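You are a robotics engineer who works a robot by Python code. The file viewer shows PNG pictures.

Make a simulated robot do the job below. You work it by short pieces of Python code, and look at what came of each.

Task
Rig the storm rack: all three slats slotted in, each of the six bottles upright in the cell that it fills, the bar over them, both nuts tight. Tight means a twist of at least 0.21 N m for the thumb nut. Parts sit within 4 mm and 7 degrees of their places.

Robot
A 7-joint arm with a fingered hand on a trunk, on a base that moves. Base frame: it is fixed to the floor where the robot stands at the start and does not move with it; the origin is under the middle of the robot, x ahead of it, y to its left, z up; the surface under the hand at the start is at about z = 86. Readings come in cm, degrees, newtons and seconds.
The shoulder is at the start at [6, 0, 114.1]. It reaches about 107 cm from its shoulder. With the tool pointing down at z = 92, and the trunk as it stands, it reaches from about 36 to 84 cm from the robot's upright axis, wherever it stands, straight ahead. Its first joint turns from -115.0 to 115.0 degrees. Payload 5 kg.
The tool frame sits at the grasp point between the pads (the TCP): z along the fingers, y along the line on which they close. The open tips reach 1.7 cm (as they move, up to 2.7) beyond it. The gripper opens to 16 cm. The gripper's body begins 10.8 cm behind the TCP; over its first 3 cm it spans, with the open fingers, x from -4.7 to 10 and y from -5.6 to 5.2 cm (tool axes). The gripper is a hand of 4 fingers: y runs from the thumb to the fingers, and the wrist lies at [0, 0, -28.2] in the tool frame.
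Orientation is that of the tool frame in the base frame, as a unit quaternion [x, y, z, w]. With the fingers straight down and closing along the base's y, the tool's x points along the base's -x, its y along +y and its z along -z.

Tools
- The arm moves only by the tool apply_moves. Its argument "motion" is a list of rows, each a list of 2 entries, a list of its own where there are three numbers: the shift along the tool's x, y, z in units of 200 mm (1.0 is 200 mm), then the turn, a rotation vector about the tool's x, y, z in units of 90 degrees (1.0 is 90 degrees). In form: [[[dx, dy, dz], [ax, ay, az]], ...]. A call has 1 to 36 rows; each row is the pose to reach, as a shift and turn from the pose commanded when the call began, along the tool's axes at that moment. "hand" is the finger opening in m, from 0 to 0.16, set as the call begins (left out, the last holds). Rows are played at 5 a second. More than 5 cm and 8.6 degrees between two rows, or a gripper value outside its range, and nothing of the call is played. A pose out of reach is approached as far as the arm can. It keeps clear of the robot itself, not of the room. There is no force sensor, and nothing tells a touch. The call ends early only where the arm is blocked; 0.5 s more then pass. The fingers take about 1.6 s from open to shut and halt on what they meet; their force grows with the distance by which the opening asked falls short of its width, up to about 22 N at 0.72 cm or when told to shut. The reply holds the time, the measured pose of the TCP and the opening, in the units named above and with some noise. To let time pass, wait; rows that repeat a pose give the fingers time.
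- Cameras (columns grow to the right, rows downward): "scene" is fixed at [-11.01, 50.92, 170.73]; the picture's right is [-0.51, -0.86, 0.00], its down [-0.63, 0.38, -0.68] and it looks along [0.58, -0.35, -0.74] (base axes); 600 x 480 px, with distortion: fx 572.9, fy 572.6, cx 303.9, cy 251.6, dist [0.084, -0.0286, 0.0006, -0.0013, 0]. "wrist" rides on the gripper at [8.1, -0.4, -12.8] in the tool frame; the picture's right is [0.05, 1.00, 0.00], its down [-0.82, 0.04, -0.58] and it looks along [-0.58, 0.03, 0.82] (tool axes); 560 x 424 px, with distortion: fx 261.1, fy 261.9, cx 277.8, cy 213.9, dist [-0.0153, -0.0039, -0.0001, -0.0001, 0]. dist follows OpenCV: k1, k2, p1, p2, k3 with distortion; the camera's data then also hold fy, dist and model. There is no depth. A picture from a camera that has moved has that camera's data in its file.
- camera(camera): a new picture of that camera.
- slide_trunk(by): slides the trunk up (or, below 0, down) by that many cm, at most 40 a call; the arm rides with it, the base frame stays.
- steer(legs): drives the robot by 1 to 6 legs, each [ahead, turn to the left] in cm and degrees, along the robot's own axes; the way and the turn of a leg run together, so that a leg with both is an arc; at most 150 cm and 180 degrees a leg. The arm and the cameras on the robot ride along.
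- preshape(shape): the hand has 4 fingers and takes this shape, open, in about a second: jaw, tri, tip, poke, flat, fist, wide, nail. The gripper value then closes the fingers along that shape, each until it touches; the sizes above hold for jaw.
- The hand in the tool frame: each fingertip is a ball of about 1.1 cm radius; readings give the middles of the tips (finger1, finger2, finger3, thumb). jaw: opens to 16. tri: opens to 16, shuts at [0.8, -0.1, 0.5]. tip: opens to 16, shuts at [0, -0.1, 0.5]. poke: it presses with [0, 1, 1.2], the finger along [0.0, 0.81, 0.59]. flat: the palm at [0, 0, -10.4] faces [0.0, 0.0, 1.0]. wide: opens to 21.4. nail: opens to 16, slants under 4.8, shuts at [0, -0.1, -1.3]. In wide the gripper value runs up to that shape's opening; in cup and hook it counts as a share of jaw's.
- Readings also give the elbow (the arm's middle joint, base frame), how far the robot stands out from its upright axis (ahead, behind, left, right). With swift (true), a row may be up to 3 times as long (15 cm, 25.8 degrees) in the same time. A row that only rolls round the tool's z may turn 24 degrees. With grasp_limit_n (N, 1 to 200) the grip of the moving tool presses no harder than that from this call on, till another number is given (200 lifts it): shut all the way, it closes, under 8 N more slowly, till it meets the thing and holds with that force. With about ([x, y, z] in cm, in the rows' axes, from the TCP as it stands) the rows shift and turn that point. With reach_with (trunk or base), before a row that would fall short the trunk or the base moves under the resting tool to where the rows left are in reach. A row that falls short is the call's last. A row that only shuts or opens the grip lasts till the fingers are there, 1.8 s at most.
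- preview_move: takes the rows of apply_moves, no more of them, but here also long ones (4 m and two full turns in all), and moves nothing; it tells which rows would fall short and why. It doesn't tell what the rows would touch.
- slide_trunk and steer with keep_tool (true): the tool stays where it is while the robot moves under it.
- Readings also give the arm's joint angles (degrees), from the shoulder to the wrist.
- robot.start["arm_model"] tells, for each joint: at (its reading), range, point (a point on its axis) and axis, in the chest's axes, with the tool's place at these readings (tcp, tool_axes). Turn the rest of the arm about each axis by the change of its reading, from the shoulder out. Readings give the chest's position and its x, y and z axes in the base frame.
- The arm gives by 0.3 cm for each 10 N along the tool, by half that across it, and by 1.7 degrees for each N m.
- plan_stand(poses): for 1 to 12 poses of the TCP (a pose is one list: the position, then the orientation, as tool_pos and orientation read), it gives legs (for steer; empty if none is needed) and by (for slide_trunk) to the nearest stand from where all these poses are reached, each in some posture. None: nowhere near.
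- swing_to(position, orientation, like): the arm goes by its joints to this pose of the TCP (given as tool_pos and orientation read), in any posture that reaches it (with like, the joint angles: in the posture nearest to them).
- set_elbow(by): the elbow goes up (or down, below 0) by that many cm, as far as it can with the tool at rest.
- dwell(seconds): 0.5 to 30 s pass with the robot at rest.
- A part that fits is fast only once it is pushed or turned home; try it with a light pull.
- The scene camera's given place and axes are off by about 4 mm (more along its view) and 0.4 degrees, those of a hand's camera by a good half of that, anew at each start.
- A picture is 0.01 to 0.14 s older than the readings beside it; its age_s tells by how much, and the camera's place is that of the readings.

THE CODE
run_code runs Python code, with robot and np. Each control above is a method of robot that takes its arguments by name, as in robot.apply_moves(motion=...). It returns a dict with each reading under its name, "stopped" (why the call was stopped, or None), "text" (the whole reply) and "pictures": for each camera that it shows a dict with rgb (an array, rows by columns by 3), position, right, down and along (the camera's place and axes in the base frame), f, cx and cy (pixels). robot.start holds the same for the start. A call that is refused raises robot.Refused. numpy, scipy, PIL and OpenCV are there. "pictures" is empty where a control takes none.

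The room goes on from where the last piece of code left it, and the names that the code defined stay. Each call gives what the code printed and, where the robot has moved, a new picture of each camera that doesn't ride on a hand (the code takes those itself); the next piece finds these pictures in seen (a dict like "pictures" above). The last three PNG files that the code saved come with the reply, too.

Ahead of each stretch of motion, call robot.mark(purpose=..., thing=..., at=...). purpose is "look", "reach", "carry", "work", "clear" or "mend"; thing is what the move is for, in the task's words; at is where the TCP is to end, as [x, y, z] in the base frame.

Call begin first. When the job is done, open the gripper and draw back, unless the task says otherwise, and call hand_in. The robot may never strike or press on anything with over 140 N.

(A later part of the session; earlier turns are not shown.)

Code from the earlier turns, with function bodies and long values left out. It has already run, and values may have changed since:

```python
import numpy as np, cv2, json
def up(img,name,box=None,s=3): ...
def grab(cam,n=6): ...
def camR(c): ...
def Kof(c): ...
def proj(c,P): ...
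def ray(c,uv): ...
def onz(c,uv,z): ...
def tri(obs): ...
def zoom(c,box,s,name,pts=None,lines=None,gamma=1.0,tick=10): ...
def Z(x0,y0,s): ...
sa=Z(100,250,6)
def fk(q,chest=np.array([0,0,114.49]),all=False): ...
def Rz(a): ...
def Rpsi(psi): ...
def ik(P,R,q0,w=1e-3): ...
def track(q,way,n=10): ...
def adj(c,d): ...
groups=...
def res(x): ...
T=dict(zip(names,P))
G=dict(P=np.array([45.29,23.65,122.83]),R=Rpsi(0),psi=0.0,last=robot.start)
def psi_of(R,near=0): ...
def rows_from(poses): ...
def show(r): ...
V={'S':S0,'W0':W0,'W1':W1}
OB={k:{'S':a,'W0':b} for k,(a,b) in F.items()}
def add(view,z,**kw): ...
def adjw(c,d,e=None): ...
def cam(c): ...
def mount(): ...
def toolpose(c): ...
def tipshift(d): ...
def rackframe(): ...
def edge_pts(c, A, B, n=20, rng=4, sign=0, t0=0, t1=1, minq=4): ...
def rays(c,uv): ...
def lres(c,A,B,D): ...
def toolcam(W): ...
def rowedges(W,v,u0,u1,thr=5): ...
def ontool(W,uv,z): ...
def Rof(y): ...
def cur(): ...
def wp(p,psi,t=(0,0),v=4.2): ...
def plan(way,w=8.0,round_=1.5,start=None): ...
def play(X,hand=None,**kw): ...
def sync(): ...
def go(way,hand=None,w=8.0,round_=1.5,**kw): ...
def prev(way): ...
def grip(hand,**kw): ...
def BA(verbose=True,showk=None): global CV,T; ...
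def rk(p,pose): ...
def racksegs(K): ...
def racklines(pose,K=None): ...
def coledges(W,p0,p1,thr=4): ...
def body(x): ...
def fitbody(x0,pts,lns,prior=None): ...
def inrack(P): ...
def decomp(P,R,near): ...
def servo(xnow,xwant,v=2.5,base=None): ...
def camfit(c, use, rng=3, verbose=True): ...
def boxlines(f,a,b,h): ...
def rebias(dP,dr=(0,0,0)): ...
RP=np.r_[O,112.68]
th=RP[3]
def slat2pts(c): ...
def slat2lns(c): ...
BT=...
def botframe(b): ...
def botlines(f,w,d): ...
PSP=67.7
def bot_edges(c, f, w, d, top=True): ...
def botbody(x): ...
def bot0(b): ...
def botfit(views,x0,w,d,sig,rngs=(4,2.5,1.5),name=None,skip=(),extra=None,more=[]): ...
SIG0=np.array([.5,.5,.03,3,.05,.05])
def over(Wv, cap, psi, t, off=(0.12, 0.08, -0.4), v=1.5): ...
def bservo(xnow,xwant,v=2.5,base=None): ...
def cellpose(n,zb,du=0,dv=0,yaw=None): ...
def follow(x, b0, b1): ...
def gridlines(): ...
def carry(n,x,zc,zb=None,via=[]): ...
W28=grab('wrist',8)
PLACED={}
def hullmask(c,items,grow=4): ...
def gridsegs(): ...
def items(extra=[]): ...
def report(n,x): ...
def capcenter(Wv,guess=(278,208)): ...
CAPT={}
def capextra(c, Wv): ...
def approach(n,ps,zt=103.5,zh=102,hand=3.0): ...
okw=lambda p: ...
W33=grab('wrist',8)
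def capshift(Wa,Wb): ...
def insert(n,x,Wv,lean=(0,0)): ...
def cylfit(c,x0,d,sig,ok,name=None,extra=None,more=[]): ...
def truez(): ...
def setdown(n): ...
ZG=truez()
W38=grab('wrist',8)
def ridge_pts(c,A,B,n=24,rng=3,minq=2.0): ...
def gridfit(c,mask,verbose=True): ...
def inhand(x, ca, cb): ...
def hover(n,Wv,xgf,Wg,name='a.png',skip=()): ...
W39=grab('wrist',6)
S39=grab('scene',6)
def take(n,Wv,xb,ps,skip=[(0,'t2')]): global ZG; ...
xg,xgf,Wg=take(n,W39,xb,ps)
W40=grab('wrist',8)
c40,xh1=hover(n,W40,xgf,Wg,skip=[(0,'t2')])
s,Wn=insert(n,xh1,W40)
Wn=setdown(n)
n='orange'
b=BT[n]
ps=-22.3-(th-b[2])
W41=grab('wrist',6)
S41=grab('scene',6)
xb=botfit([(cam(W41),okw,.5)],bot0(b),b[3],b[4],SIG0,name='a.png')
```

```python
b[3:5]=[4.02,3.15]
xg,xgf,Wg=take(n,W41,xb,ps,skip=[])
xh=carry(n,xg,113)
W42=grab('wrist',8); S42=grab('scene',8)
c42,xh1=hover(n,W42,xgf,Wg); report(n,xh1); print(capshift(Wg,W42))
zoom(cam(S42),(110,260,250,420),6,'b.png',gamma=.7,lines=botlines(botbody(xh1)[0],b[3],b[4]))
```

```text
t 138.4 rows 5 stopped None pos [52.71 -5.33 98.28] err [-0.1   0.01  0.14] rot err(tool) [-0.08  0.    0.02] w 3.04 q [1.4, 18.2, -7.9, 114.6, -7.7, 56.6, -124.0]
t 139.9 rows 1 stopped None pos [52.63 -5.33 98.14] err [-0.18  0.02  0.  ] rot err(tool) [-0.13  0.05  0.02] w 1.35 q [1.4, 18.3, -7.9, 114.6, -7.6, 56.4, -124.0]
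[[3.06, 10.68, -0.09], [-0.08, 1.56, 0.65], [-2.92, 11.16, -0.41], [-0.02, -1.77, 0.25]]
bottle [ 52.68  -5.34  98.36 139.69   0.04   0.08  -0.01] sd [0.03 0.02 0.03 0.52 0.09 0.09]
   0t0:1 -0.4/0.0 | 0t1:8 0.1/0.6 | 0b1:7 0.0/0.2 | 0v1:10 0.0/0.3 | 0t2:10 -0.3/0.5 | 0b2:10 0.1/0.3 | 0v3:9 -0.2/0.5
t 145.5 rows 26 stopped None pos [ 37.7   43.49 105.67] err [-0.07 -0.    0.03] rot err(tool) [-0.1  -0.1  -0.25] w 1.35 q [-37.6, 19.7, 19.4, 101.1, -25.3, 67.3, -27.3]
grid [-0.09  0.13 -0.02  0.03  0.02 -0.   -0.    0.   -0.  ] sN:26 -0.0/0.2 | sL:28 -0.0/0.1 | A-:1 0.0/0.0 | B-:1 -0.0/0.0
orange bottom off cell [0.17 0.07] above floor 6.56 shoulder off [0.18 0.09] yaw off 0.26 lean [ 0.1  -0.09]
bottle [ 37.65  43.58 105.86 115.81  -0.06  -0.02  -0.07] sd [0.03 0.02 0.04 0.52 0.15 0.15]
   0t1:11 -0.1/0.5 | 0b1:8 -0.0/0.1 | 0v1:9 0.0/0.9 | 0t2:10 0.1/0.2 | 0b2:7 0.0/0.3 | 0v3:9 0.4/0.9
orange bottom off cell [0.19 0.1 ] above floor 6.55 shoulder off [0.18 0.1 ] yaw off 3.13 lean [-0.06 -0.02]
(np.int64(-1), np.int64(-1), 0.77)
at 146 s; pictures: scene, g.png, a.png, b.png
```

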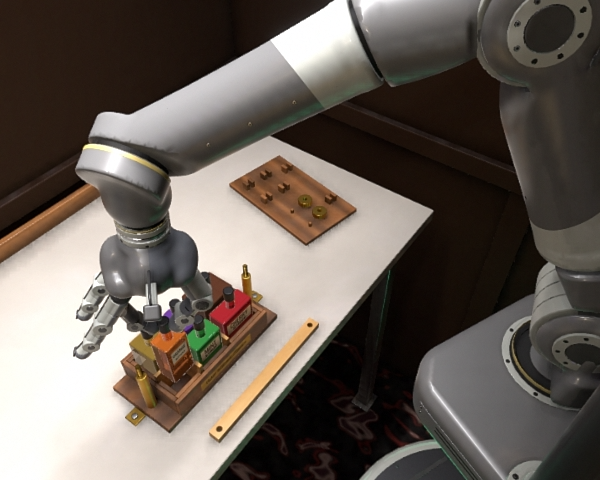

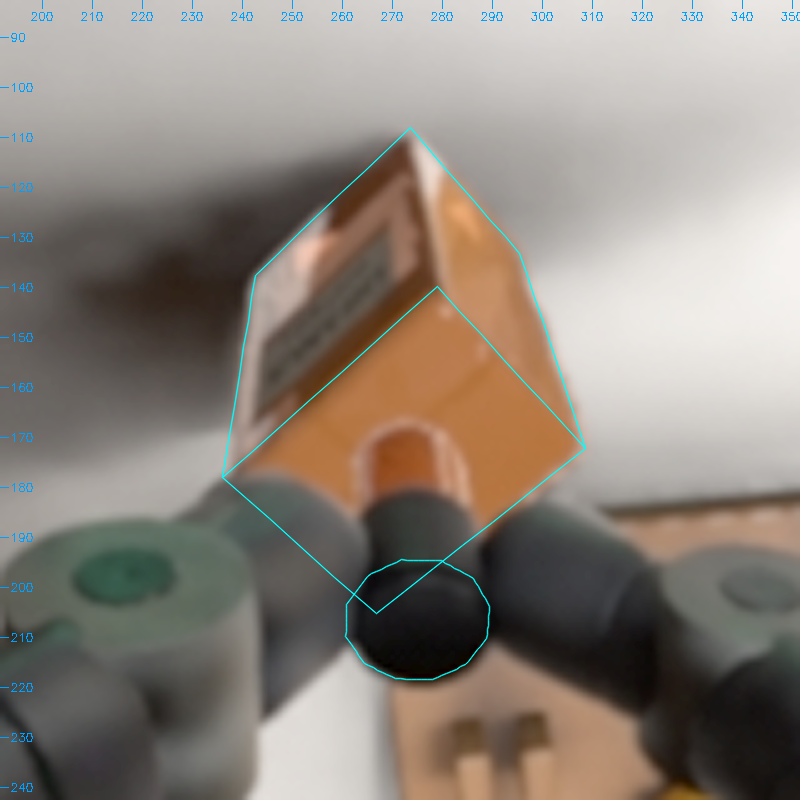

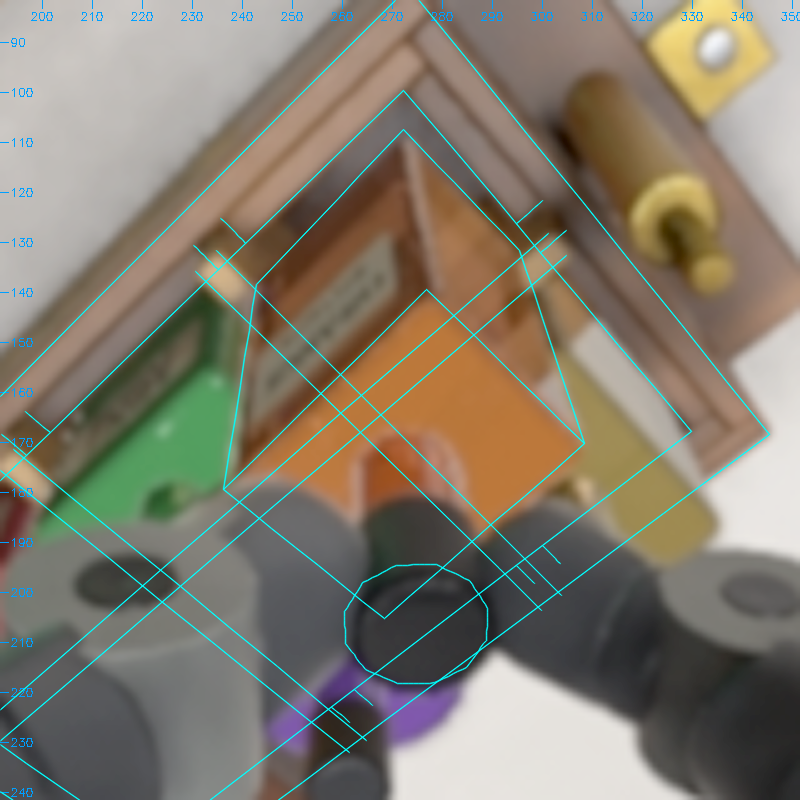

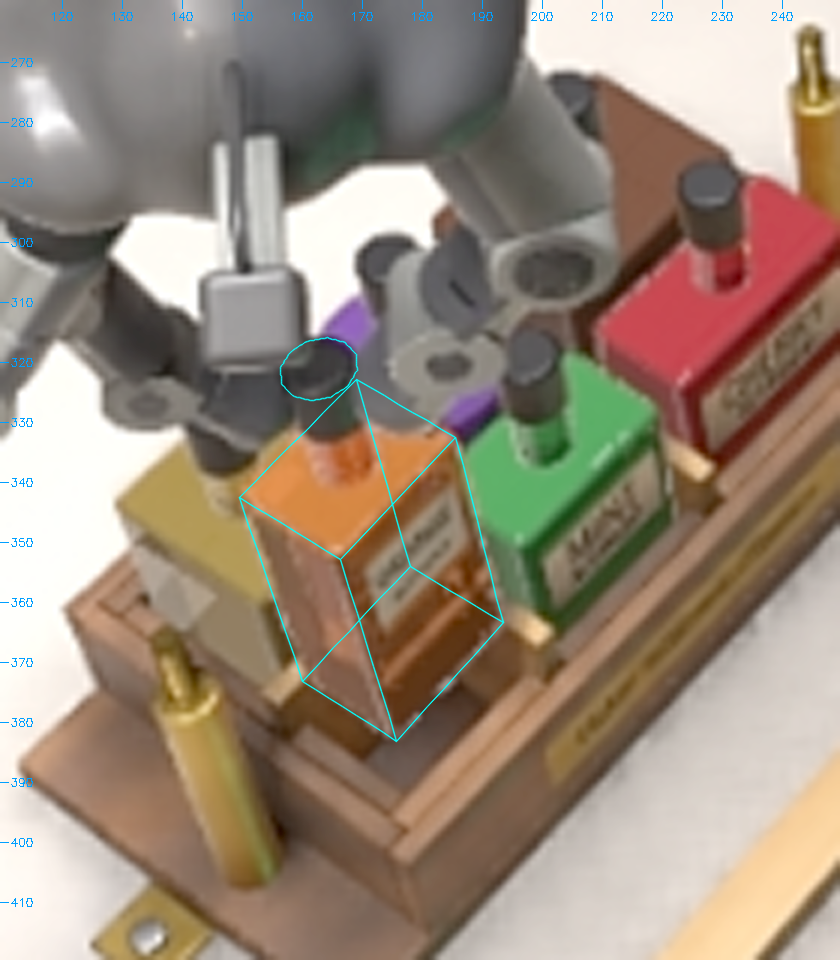

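```python
xh1[3]=th+1.4
s,Wn=insert(n,xh1,W42)
assert abs(s[0])<=1 and abs(s[1])<=1
Wn=setdown(n); print(capshift(W42,Wn))
S43=grab('scene',10)
zoom(cam(S43),(100,250,330,450),6,'a.png',gamma=.8)
zoom(cam(W28),(330,0,480,160),6,'b.png',gamma=.8)
zoom(cam(W40),(300,0,430,150),6,'c.png',gamma=.8)
```

```text
t 147.2 rows 6 stopped None pos [ 37.92  43.38 102.5 ] err [-0.02  0.04  0.16] rot err(tool) [-0.08 -0.04 -0.03] w 1.35 q [-39.5, 21.6, 16.7, 103.2, -23.7, 62.2, -24.6]
cap shift (np.int64(0), np.int64(1), 0.84)
t 148.5 rows 5 stopped None pos [37.82 43.43 99.28] err [-0.12  0.09  0.11] rot err(tool) [-0.04 -0.1  -0.06] w 1.36 q [-40.0, 24.0, 16.4, 104.7, -23.4, 57.6, -22.2]
t 150.0 rows 1 stopped None pos [37.86 43.42 99.18] err [-0.07  0.07  0.01] rot err(tool) [-0.11 -0.08 -0.11] w 2.98 q [-39.9, 24.0, 16.4, 104.9, -23.3, 57.4, -22.1]
(np.int64(1), np.int64(1), 0.85)
at 150 s; pictures: scene, a.png, b.png, c.png
```

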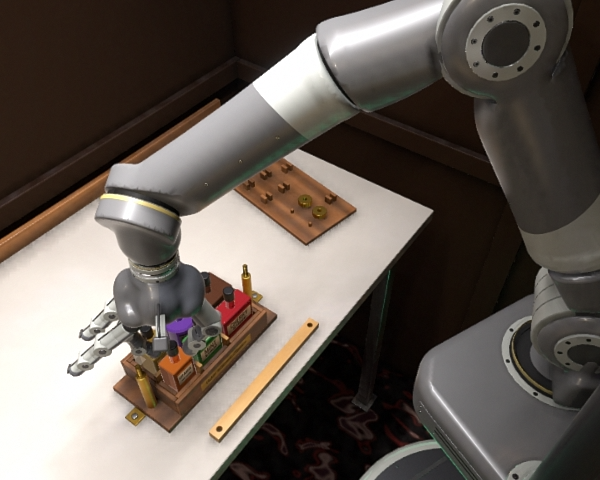

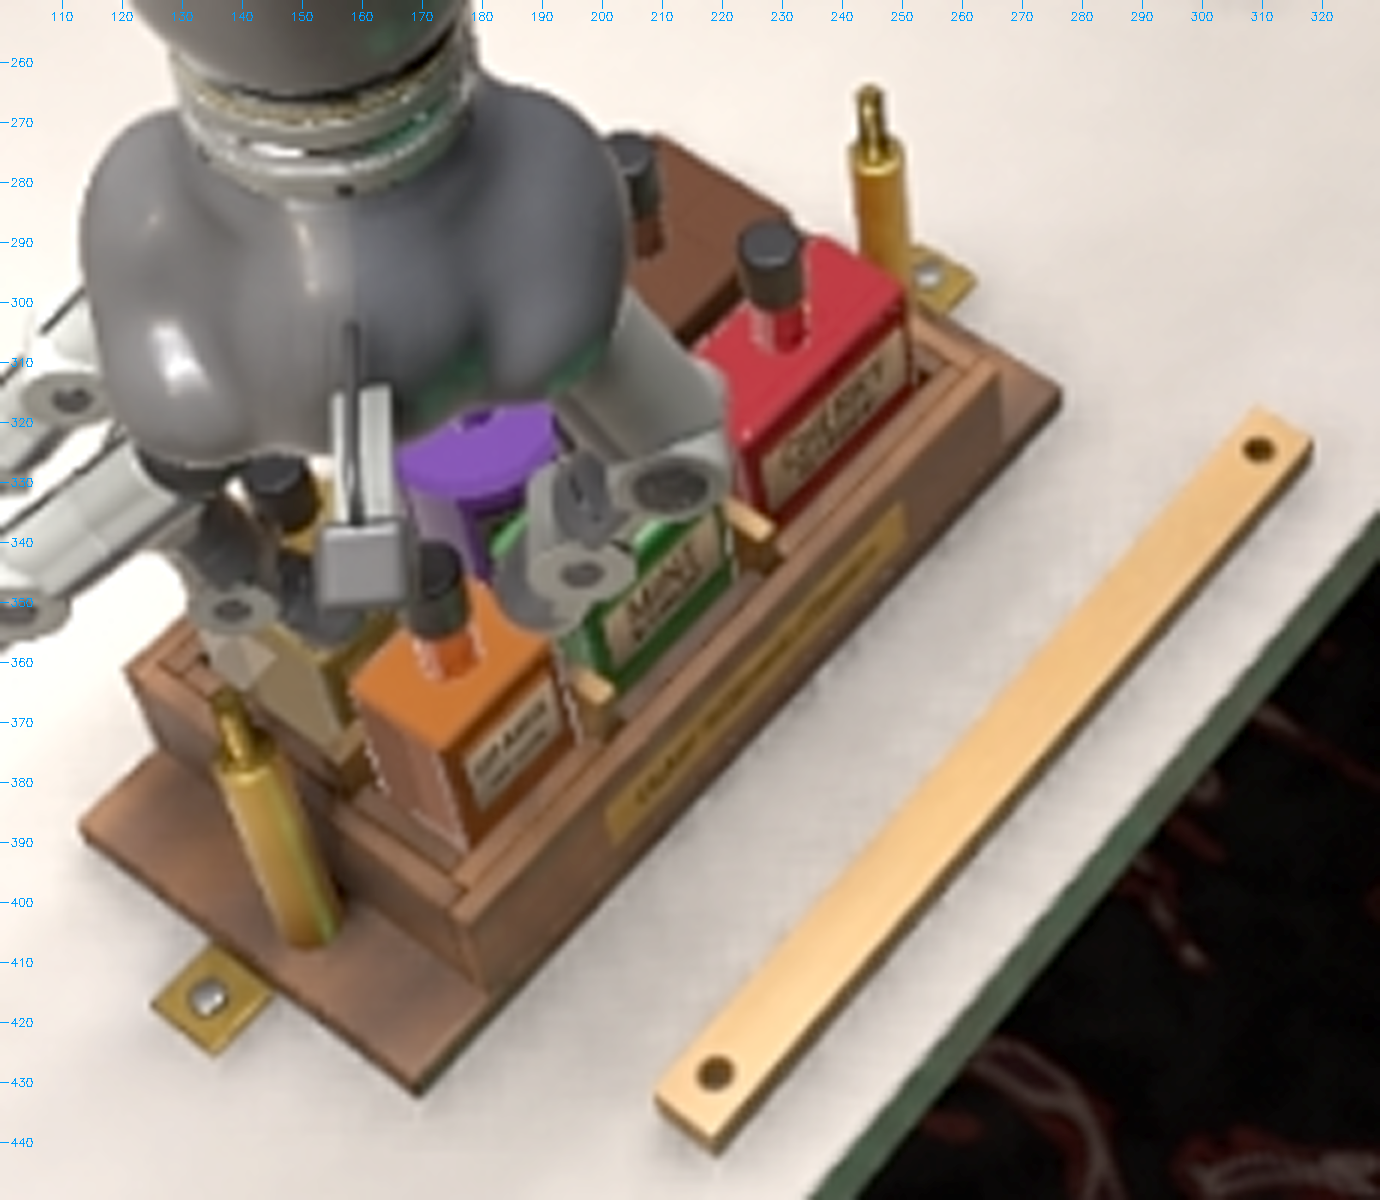

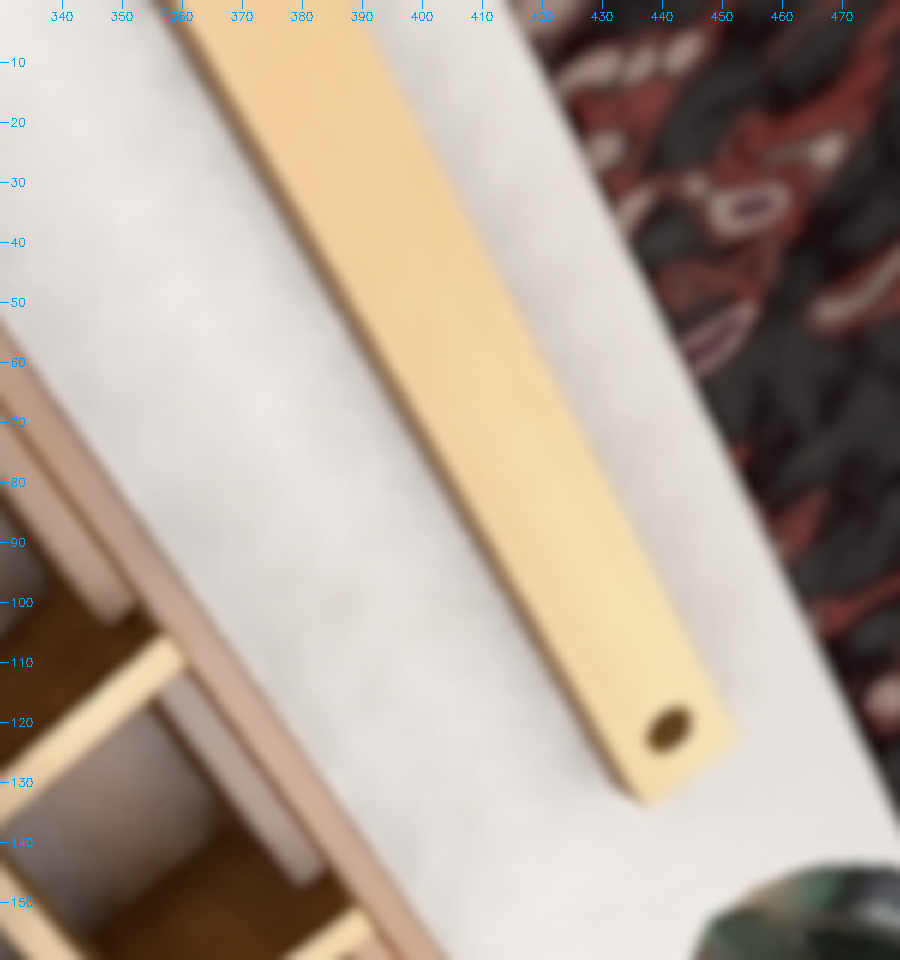

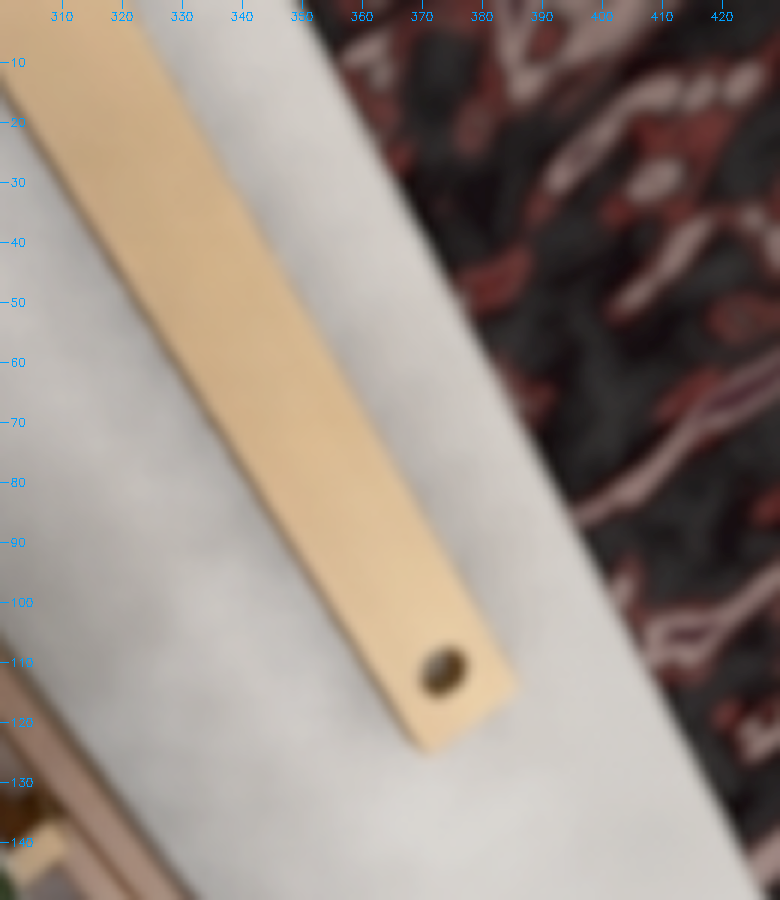

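```python
for k,Wv in dict(W28=W28,W33=W33,W38=W38,W40=W40,W42=W42).items(): V[k]=Wv
add('S',sa,barholeL=(716,1073),barLN=(716,1137),barLF=(654,1098),barRN=(1313,440),barRF=(1259,404),screwL=(208,996))
add('W28',Z(330,0,6),barholeL=(670,729),barLF=(648,808),barLN=(743,744))
add('W40',Z(300,0,6),barholeL=(443,672),barLF=(430,757),barLN=(522,690))
add('W28',Z(100,0,4),studR=(581,249),screwR=(492,140),baseFR=(377,370),rimFR=(434,490),rimNL=(1268,714))
add('W38',Z(150,40,6),studR=(276,467),shR=(319,411),screwR=(251,206),baseFR=(99,511),rimFR=(163,691))
add('W33',Z(193,73,5),studL=(732,483),shL=(697,422))
add('W42',Z(192,82,5),studL=(711,273),shL=(676,218),screwL=(716,50),rimFL=(770,432))
groups.append(['barholeL','barholeR','barLN','barLF']); groups.append(['screwL','screwR'])
zoom(W33,(193,73,359,239),5,'a.png',gamma=.7); zoom(W42,(192,82,352,242),5,'b.png',gamma=.7)
print(proj(cam(W33),[T['studL'],T['shL']]),OB['studL']['W33'],proj(cam(W42),[T['studL'],T['shL']]),OB['studL']['W42'])
```

```text
[[339.1  168.76]
 [332.44 157.06]] [339.  169.2] [[334.35 134.17]
 [327.81 123.49]] [333.8 136.2]
at 150 s; pictures: a.png, b.png
```

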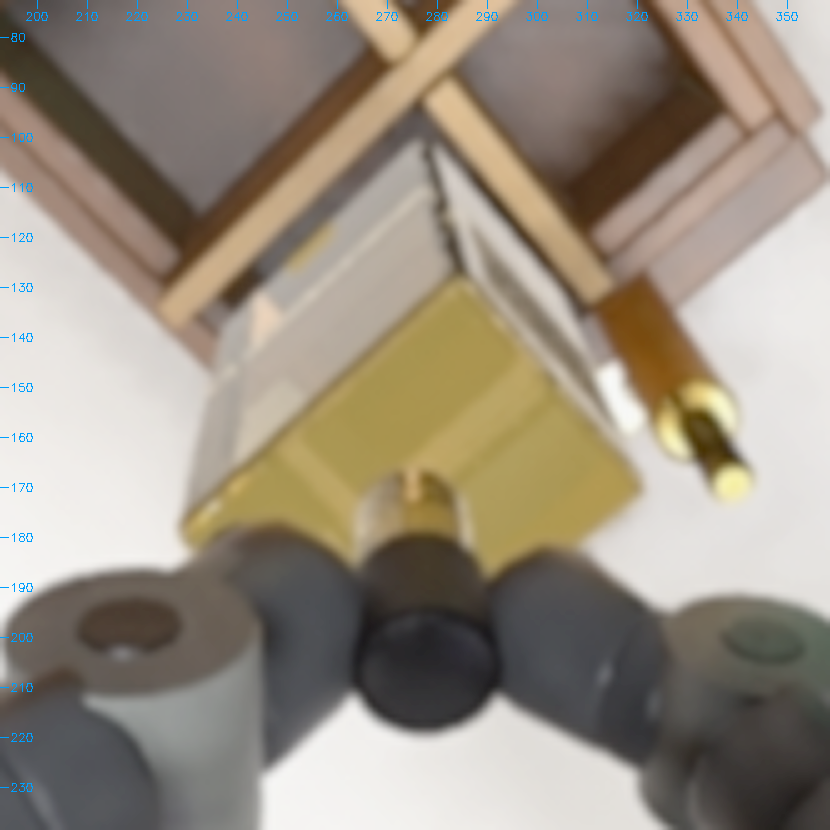

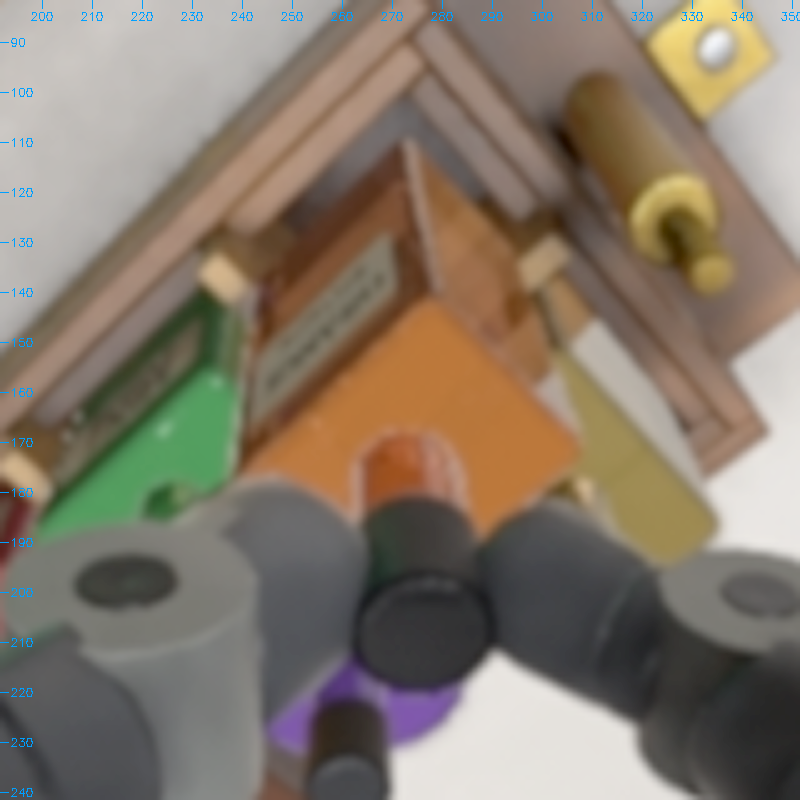

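```python
import time; t0=time.time()
BA(showk=['studL','studR','shL','shR','barholeL','barholeR','barLN','barLF','nut1','nut2'])
print(time.time()-t0)
O,th2=rackframe(); print(O,th2,RP)
for k in ['studL','studR','shL','shR','barholeL','barholeR','barLN','barLF']: print(k,inrack(T[k]))
print('studs',np.linalg.norm(T['studL']-T['studR']),'holes',np.linalg.norm(T['barholeL']-T['barholeR']),'width',np.linalg.norm(T['barLN']-T['barLF']))
hb=np.degrees(np.arctan2(*(T['barholeL']-T['barholeR'])[1::-1])); cb=(T['barholeL']+T['barholeR'])/2; print(hb,cb)
cs_=(T['studL']+T['studR'])/2
for ps in (hb,hb-180):
    x,y=G['P'][:2]
    print(ps); prev([wp((x,y,105),G['psi']),wp((cb[0],cb[1],105),ps),wp((cb[0],cb[1],88),ps),wp((cb[0],cb[1],104),ps),wp((cs_[0],cs_[1],104),ps),wp((cs_[0],cs_[1],97.5),ps)])
```

```text
scene [-1.1   0.24  0.22 -0.02  0.16 -0.39] hand [ 0.12 -0.24 -0.05 -0.01  0.   -0.07] sd [0.04 0.11 0.15 0.07 0.07 0.07] tipshift [0.23 0.11 0.1 ] cost 77.3
{'W0': [0.06, -0.01, 0.02, -0.01, -0.04, -0.02], 'W1': [-0.01, 0.08, -0.0, 0.02, 0.0, 0.05], 'W2': [0.02, 0.07, -0.06, 0.02, -0.0, -0.02], 'W6': [0.09, -0.08, 0.08, -0.03, -0.04, 0.0], 'W11': [-0.06, -0.12, -0.05, -0.04, 0.04, 0.01], 'W7': [-0.03, 0.01, 0.01, 0.0, 0.01, 0.01], 'W18': [-0.01, 0.03, 0.05, 0.03, 0.04, -0.01], 'W13': [0.02, -0.07, -0.03, -0.03, -0.02, -0.03], 'W28': [0.02, 0.04, -0.0, 0.01, 0.0, 0.04], 'W33': [0.01, -0.02, -0.01, -0.01, -0.0, -0.0], 'W38': [-0.03, -0.01, -0.01, 0.01, 0.0, -0.0], 'W40': [0.0, 0.04, 0.01, 0.03, 0.0, -0.01], 'W42': [-0.05, 0.04, -0.01, 0.03, 0.01, 0.01]}
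studR [47.12 26.74 98.32] sd [0.04 0.04 0.19] {'S': [-0.1, -0.1], 'W0': [-0.1, -0.4], 'W18': [-0.1, 0.3], 'W28': [-0.3, 0.3], 'W38': [0.1, -0.4]}
studL [37.9  48.7  98.35] sd [0.05 0.05 0.19] {'S': [-0.2, 0.1], 'W0': [0.0, 0.3], 'W33': [-0.1, -0.1], 'W42': [-0.2, -0.2]}
shR [47.09 26.75 95.68] sd [0.05 0.04 0.2 ] {'S': [0.0, 0.1], 'W0': [-0.2, 0.2], 'W38': [0.1, 0.1]}
shL [37.87 48.73 95.67] sd [0.05 0.05 0.2 ] {'S': [-0.0, -0.1], 'W0': [-0.0, 0.0], 'W33': [0.1, 0.0], 'W42': [0.0, -0.1]}
barholeR [37.77 19.53 87.2 ] sd [0.06 0.07 0.2 ] {'S': [0.3, 0.1], 'W0': [0.3, 0.4]}
nut1 [60.49  3.18 88.7 ] sd [0.04 0.04 0.19] {'S': [0.2, 0.0], 'W0': [0.5, -0.0], 'W1': [0.2, -0.0], 'W2': [-0.1, 0.1], 'W18': [0.1, 0.2]}
nut2 [65.04  3.94 88.69] sd [0.04 0.04 0.19] {'S': [0.3, 0.1], 'W0': [0.4, 0.1], 'W1': [0.2, 0.6], 'W2': [-0.1, 0.1], 'W11': [0.1, -0.2], 'W18': [0.1, 0.1]}
barholeL [28.56 41.46 87.2 ] sd [0.06 0.06 0.2 ] {'S': [0.3, 0.2], 'W28': [-0.2, 0.1], 'W40': [-0.1, 0.2]}
barLN [27.08 42.26 87.2 ] sd [0.06 0.06 0.2 ] {'S': [-0.3, 0.1], 'W28': [-0.1, -0.6], 'W40': [-0.1, -0.1]}
barLF [28.92 43.07 87.16] sd [0.06 0.06 0.2 ] {'S': [0.0, -0.5], 'W28': [0.4, 0.1], 'W40': [0.2, 0.2]}
8.086273431777954
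[43.48 38.1  91.09] 112.68593394356112 [ 43.47  38.14  91.04 112.68]
studL [11.89  1.07  7.31]
studR [-11.92   1.03   7.28]
shL [11.93  1.09  4.64]
shR [-11.9    1.06   4.65]
barholeL [ 8.82 12.48 -3.84]
barholeR [-14.97  12.44  -3.84]
barLN [10.12 13.53 -3.84]
barLF [10.16 11.53 -3.88]
studs 23.812937072875627 holes 23.784123816421197 width 2.0048913962760566
112.78719699612952 [33.16 30.5  87.2 ]
112.78719699612952
every row is in reach
fingertips at the last pose, as now bent (base frame): [[32.2, 30.1, 98.9], [40.1, 36.7, 96.9], [30.5, 35.9, 98.2], [44.9, 38.7, 97.1]]
-67.21280300387048
every row is in reach
fingertips at the last pose, as now bent (base frame): [[52.7, 45.3, 98.9], [44.8, 38.7, 96.9], [54.4, 39.5, 98.3], [40.0, 36.7, 97.1]]
at 150 s; pictures: scene
```

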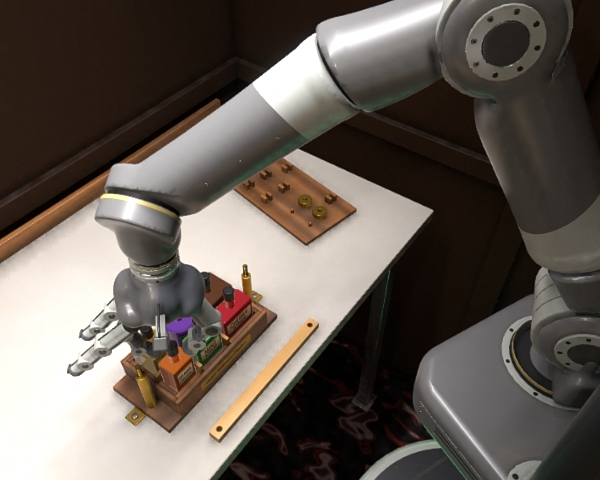

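```python
W43=grab('wrist',6)
zoom(W43,(40,140,480,330),3.5 if False else 3,'a.png',gamma=.7,tick=20)
for z in (95,100,104): print('trunk corner',z,onz(cam(S43),(415,378),z),onz(cam(S43),(430,348),z))
print('table edge',inrack(onz(cam(S43),sa(810,1197),86.05)),inrack(onz(cam(S43),sa(1378,512),86.05)))
print(G['last']['fingertips'])
```

```text
trunk corner 95 [16.85 14.09 95.  ] [19.76  8.79 95.  ]
trunk corner 100 [ 14.94  16.53 100.  ] [ 17.66  11.58 100.  ]
trunk corner 104 [ 13.42  18.48 104.  ] [ 15.98  13.81 104.  ]
table edge [ 9.54 16.09 -4.99] [-15.88  16.08  -4.99]
[[3.09, 12.43, -1.32], [0.02, 2.46, 0.57], [-2.97, 11.69, -0.85], [-0.06, -2.67, 0.41]]
at 150 s; pictures: a.png
```

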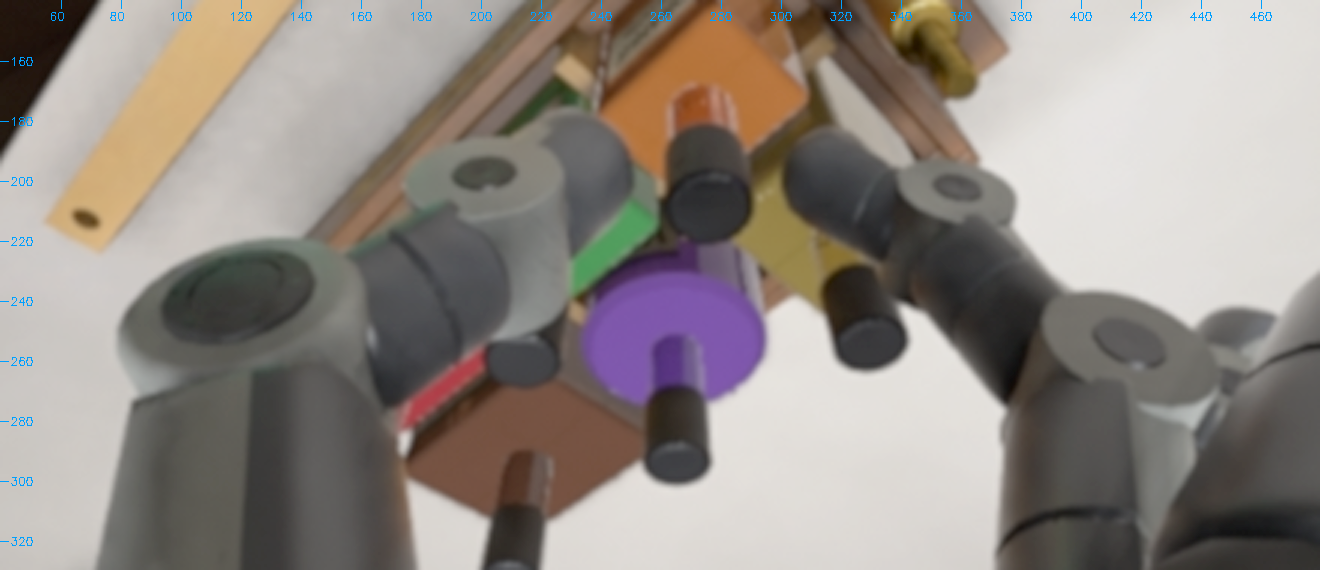

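```python
import inspect
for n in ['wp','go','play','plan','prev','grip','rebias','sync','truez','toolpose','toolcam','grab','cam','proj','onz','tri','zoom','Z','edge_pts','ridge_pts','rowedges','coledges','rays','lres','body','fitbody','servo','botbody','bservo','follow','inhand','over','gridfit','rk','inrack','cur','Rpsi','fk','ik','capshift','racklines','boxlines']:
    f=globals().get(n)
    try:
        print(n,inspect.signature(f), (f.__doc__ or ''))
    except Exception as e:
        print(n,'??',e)
print(cur())
print({k:np.round(v,2).tolist() for k,v in T.items()})
```

```text
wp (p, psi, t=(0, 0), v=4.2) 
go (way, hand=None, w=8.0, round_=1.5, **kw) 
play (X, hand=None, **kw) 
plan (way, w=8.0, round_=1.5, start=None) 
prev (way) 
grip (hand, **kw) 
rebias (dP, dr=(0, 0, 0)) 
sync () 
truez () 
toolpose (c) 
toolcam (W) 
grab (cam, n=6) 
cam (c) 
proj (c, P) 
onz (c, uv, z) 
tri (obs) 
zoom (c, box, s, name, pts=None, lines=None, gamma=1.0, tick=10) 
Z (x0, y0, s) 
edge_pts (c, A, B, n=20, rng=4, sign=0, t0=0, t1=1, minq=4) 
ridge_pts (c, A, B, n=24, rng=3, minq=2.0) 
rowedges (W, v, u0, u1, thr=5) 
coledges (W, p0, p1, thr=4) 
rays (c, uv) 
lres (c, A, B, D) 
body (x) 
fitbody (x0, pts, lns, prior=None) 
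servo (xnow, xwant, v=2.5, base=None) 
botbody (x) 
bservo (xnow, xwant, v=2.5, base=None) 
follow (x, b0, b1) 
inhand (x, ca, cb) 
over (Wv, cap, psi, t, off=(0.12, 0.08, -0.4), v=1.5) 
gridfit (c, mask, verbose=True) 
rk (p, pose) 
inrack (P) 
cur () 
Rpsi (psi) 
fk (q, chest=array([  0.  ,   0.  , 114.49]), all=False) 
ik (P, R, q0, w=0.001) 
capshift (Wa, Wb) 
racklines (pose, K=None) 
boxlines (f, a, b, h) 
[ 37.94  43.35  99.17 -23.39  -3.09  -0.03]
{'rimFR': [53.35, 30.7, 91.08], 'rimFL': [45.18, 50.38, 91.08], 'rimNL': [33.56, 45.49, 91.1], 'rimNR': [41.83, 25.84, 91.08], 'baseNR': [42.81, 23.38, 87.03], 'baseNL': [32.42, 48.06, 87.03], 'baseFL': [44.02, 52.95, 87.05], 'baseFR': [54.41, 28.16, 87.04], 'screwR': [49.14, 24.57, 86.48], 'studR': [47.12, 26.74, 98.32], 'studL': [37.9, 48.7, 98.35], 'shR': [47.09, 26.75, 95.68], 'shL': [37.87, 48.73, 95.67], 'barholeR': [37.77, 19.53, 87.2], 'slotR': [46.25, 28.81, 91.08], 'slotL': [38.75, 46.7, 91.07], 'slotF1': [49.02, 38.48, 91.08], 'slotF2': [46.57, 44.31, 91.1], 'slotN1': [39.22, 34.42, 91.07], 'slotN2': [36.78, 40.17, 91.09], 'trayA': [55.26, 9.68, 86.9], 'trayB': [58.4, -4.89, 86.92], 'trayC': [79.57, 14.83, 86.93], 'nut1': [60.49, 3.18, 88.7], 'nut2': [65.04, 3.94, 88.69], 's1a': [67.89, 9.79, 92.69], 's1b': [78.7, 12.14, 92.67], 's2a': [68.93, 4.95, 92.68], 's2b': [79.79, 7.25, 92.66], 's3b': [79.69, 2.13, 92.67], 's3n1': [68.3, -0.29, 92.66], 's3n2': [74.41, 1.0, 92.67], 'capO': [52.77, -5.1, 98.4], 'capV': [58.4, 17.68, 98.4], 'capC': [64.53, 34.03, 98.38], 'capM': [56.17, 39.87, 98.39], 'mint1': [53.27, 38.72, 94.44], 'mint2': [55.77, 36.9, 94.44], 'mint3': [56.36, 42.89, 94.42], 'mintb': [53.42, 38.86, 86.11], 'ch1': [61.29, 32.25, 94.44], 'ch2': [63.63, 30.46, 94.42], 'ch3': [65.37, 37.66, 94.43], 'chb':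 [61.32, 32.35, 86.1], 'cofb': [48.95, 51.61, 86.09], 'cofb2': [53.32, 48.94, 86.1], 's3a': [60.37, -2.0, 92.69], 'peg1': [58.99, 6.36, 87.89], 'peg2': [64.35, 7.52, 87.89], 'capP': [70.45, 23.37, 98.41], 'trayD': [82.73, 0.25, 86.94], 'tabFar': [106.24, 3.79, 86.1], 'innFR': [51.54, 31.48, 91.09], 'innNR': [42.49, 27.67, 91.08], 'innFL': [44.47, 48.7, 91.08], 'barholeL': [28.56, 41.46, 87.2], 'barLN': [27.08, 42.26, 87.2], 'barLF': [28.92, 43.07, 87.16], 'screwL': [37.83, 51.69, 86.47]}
at 150 s; pictures: none, as the robot has not moved
```

```python
S44=grab('scene',6); W44=grab('wrist',6)
print(S44.keys())
zoom(S44,(0,0,600,480),2,'a.png',tick=50)
zoom(W44,(0,0,560,424),2,'b.png',tick=50)
```

```text
dict_keys(['position', 'right', 'down', 'along', 'f', 'cx', 'cy', 'fy', 'dist', 'model', 'age_s', 'rgb'])
at 150 s; pictures: a.png, b.png
```

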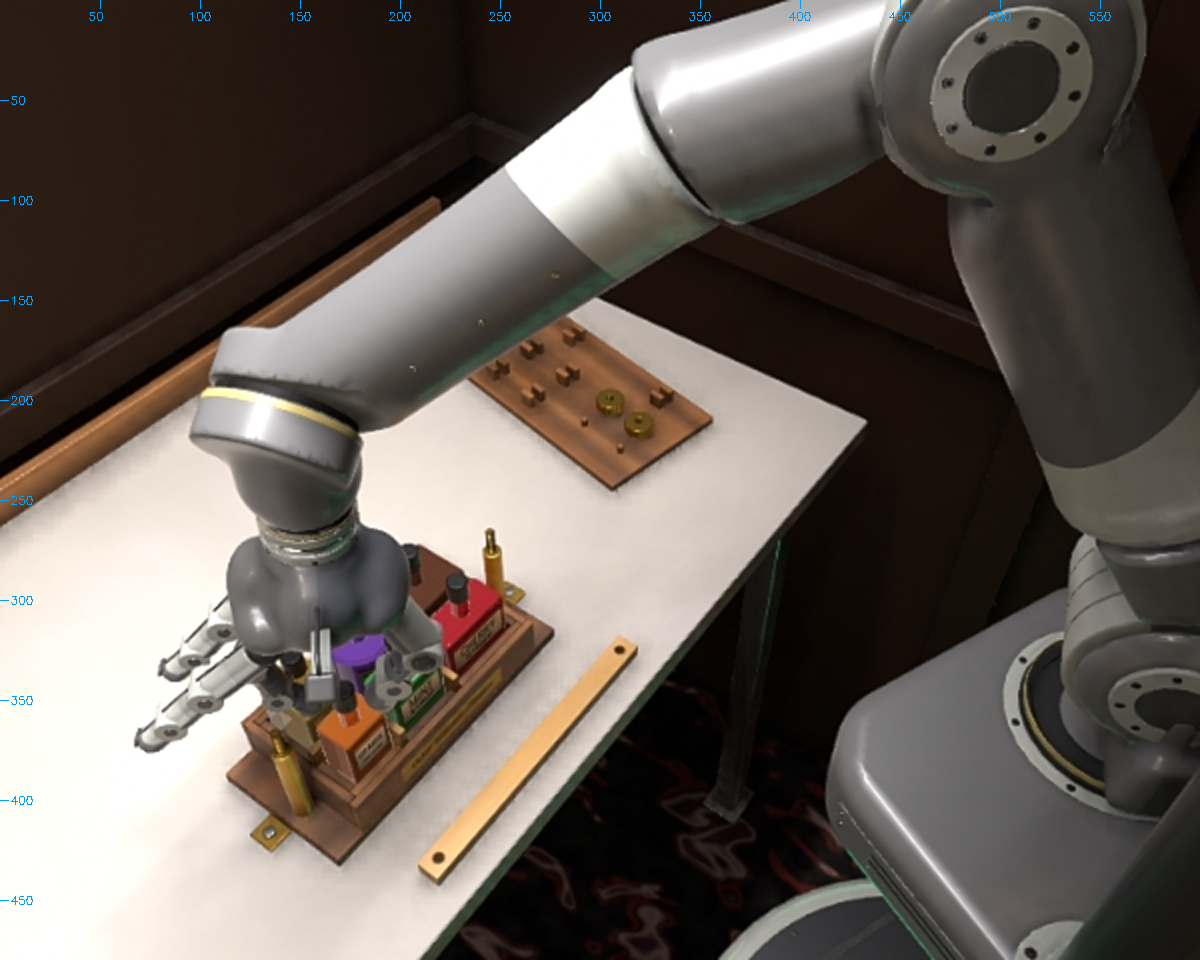

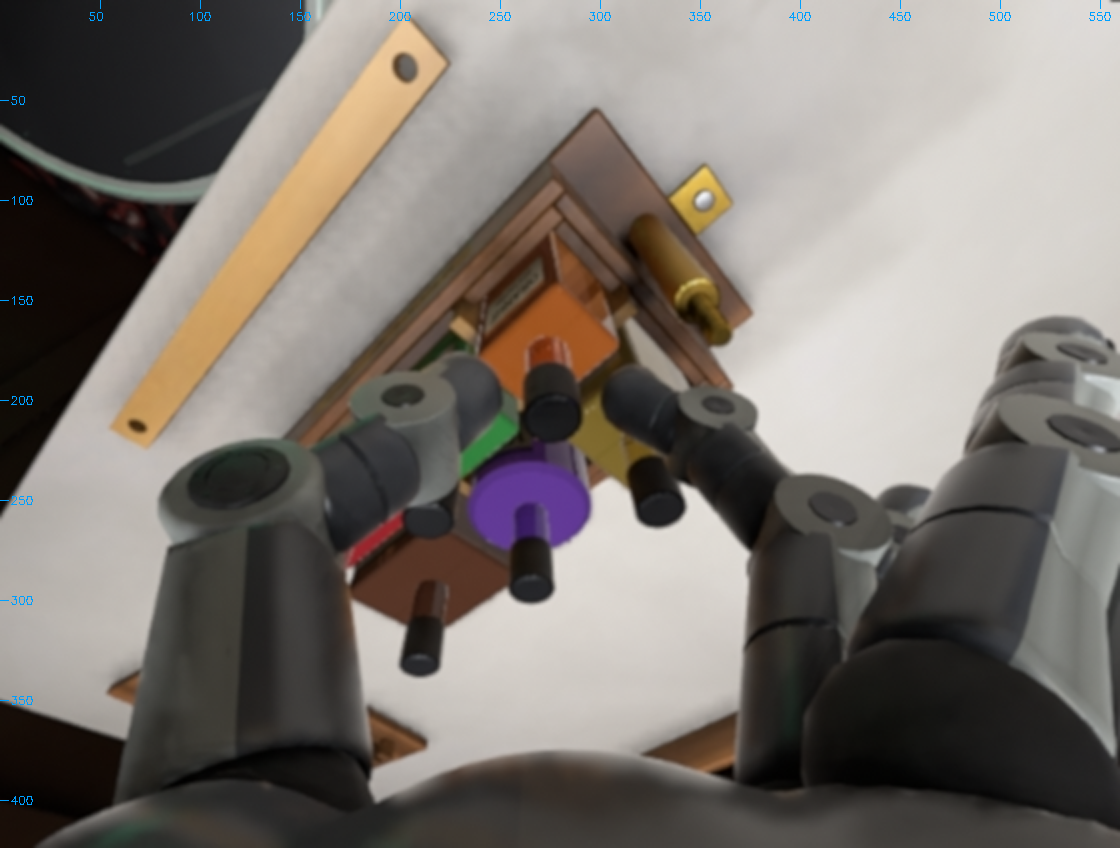

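```python
hL,hR=T['barholeL'],T['barholeR']
ub=(hL-hR)/np.linalg.norm(hL-hR); vb=np.array([-ub[1],ub[0],0]); cb=(hL+hR)/2
print(cb,ub,np.degrees(np.arctan2(ub[1],ub[0])))
def barlines(f,L=13.2,w=1.0,h=1.15):
    c=[f((a,b,0)) for a,b in[(-L,-w),(L,-w),(L,w),(-L,w)]]
    return [(c[i],c[(i+1)%4]) for i in range(4)]
fb=lambda p:cb+ub*p[0]+vb*p[1]+np.array([0,0,p[2]])
zoom(cam(S44),(190,300,340,460),6,'a.png',pts=[hL,hR],lines=barlines(fb))
zoom(cam(W44),(40,0,240,240),4,'b.png',pts=[hL,hR],lines=barlines(fb))
gp=cb-1.55*ub; print(gp)
way=[wp((37.94,43.35,102.3),-23.4,(-3,0),3.0),wp((35.2,38.5,103.5),12,(-2,0)),wp(np.r_[(gp+.6*vb)[:2],97],92,(0,0)),wp(np.r_[(gp+.3*vb)[:2],92.5],112.8,(0,0))]
print(prev(way))
```

```text
[33.16 30.5  87.2 ] [-0.39  0.92  0.  ] 112.78719699612952
[33.76 29.07 87.2 ]
every row is in reach
fingertips at the last pose, as now bent (base frame): [[23.2, 21.3, 93.9], [31.1, 28.0, 91.9], [21.5, 27.2, 93.3], [35.9, 30.0, 92.1]]
None
at 150 s; pictures: scene, a.png, b.png
```

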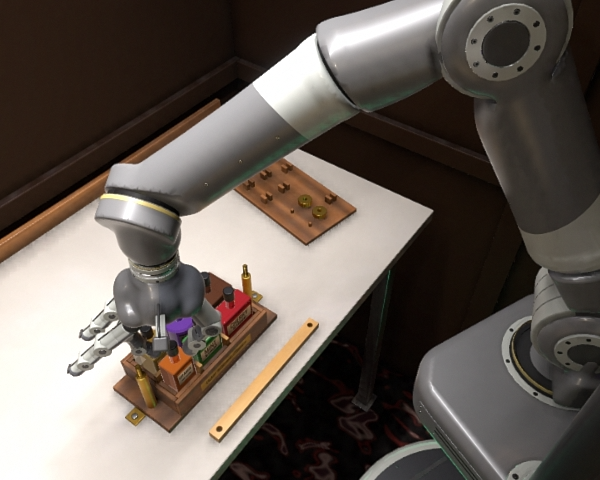

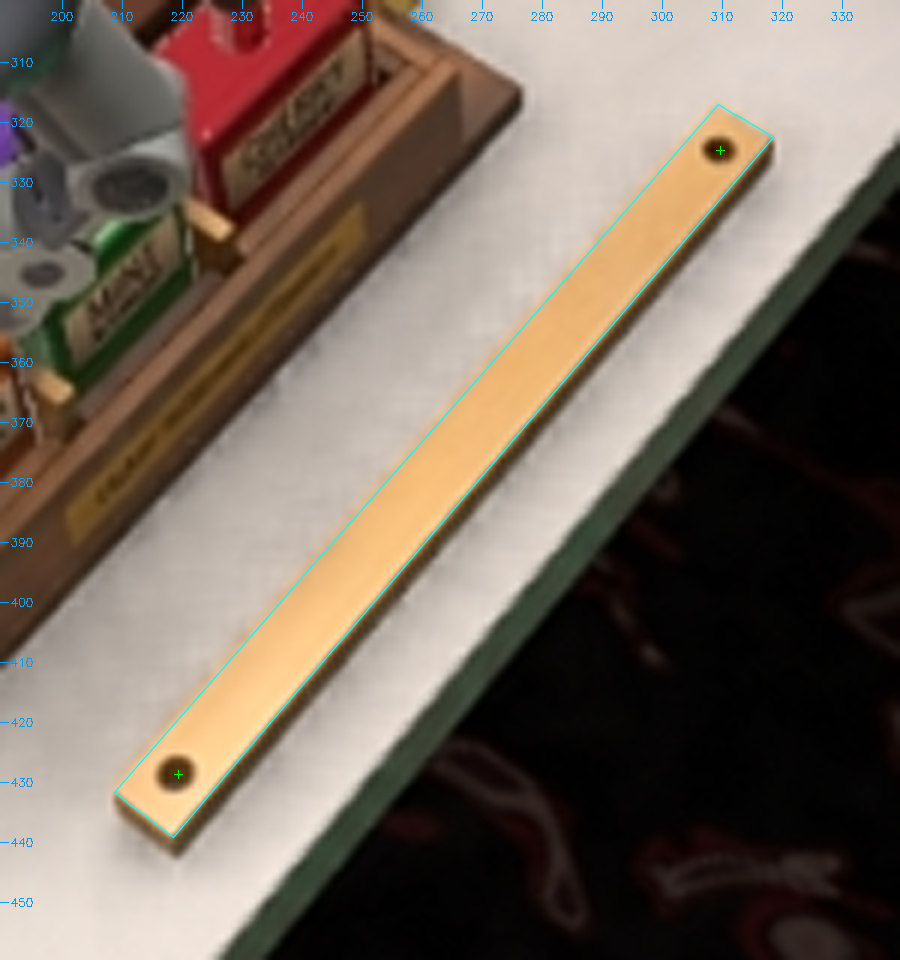

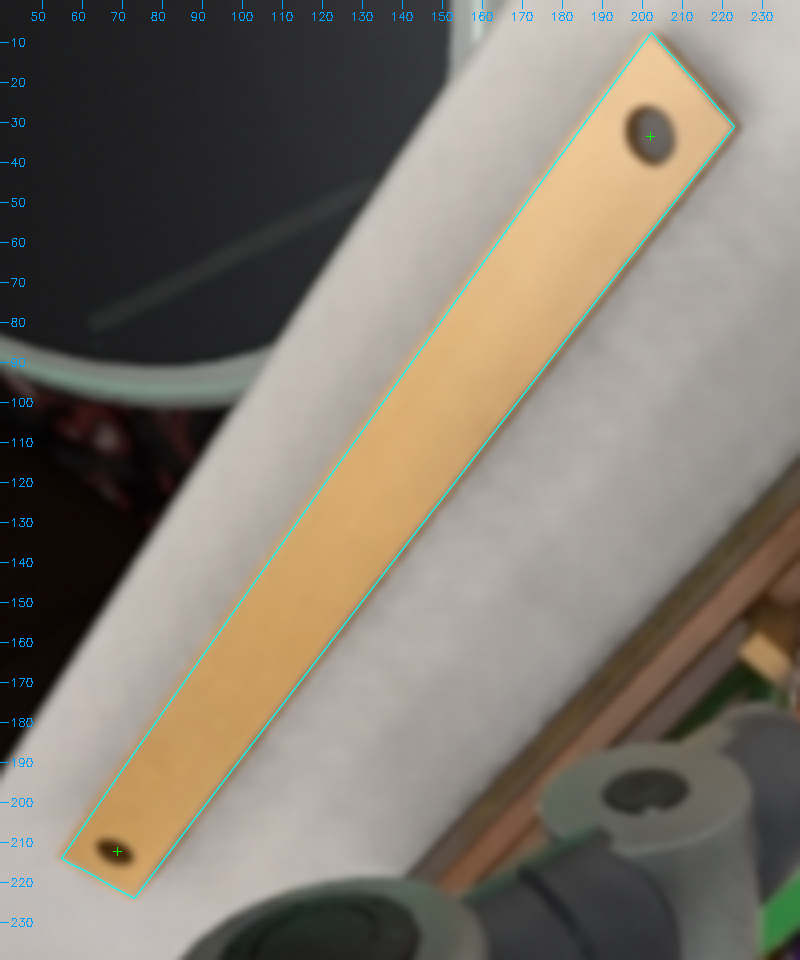

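```python
robot.mark(purpose='reach',thing='bar',at=[float(gp[0]),float(gp[1]),87.6])
way=[wp((37.94,43.35,102.3),-23.4,(-3,0),3.0),wp((35.2,38.5,103.5),12,(-2,0)),wp(np.r_[(gp+.6*vb)[:2],97],92,(0,0)),wp(np.r_[(gp+.25*vb)[:2],91.5],112.8,(0,0),2.5)]
r=go(way)
print(r['text'])
W45=grab('wrist',6); S45=grab('scene',6)
zoom(cam(W45),(0,0,560,424),2,'a.png',pts=[hL,hR,gp],lines=barlines(fb),tick=50)
zoom(cam(S45),(120,230,380,460),4,'b.png',pts=[hL,hR],tick=20)
print(toolpose(W45)[0],cur())
```

```text
t 154.5 rows 20 stopped None pos [33.41 28.99 91.43] err [-0.12  0.02 -0.07] rot err(tool) [ 0.09 -0.1  -0.05] w 2.99 q [-14.8, 20.0, 34.9, 130.1, -30.3, 40.4, -148.6]
time: 154.5
tool_pos: [33.2, 28.91, 91.41]
orientation: [0.833, -0.553, -0.001, -0.001]
width: 2.99
shape: tip
fingertips: [[3.09, 12.43, -1.32], [0.02, 2.46, 0.57], [-2.98, 12.42, -1.58], [-0.06, -2.67, 0.41]]
joint angles: [-14.8, 20.0, 34.9, 130.1, -30.3, 40.4, -148.6]
elbow: [21.31, 6.56, 149.25]
joints allow a turn about the tool's z of: [360.0, -50.0]
trunk travel left (down, up): [-75.0, 24.0]
robot x, y, heading: [-0.02, -0.11, 0.0]
stands out: [41.4, 30.2, 35.4, 34.5]
chest position: [0.04, 0.04, 114.42]
chest axes: [[1.0, 0.0, -0.0001], [0.0, 1.0, -0.0003], [0.0001, 0.0003, 1.0]]
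[33.41 28.99 91.43] [ 33.53  28.97  91.5  112.8    0.     0.  ]
at 155 s; pictures: scene, a.png, b.png
```

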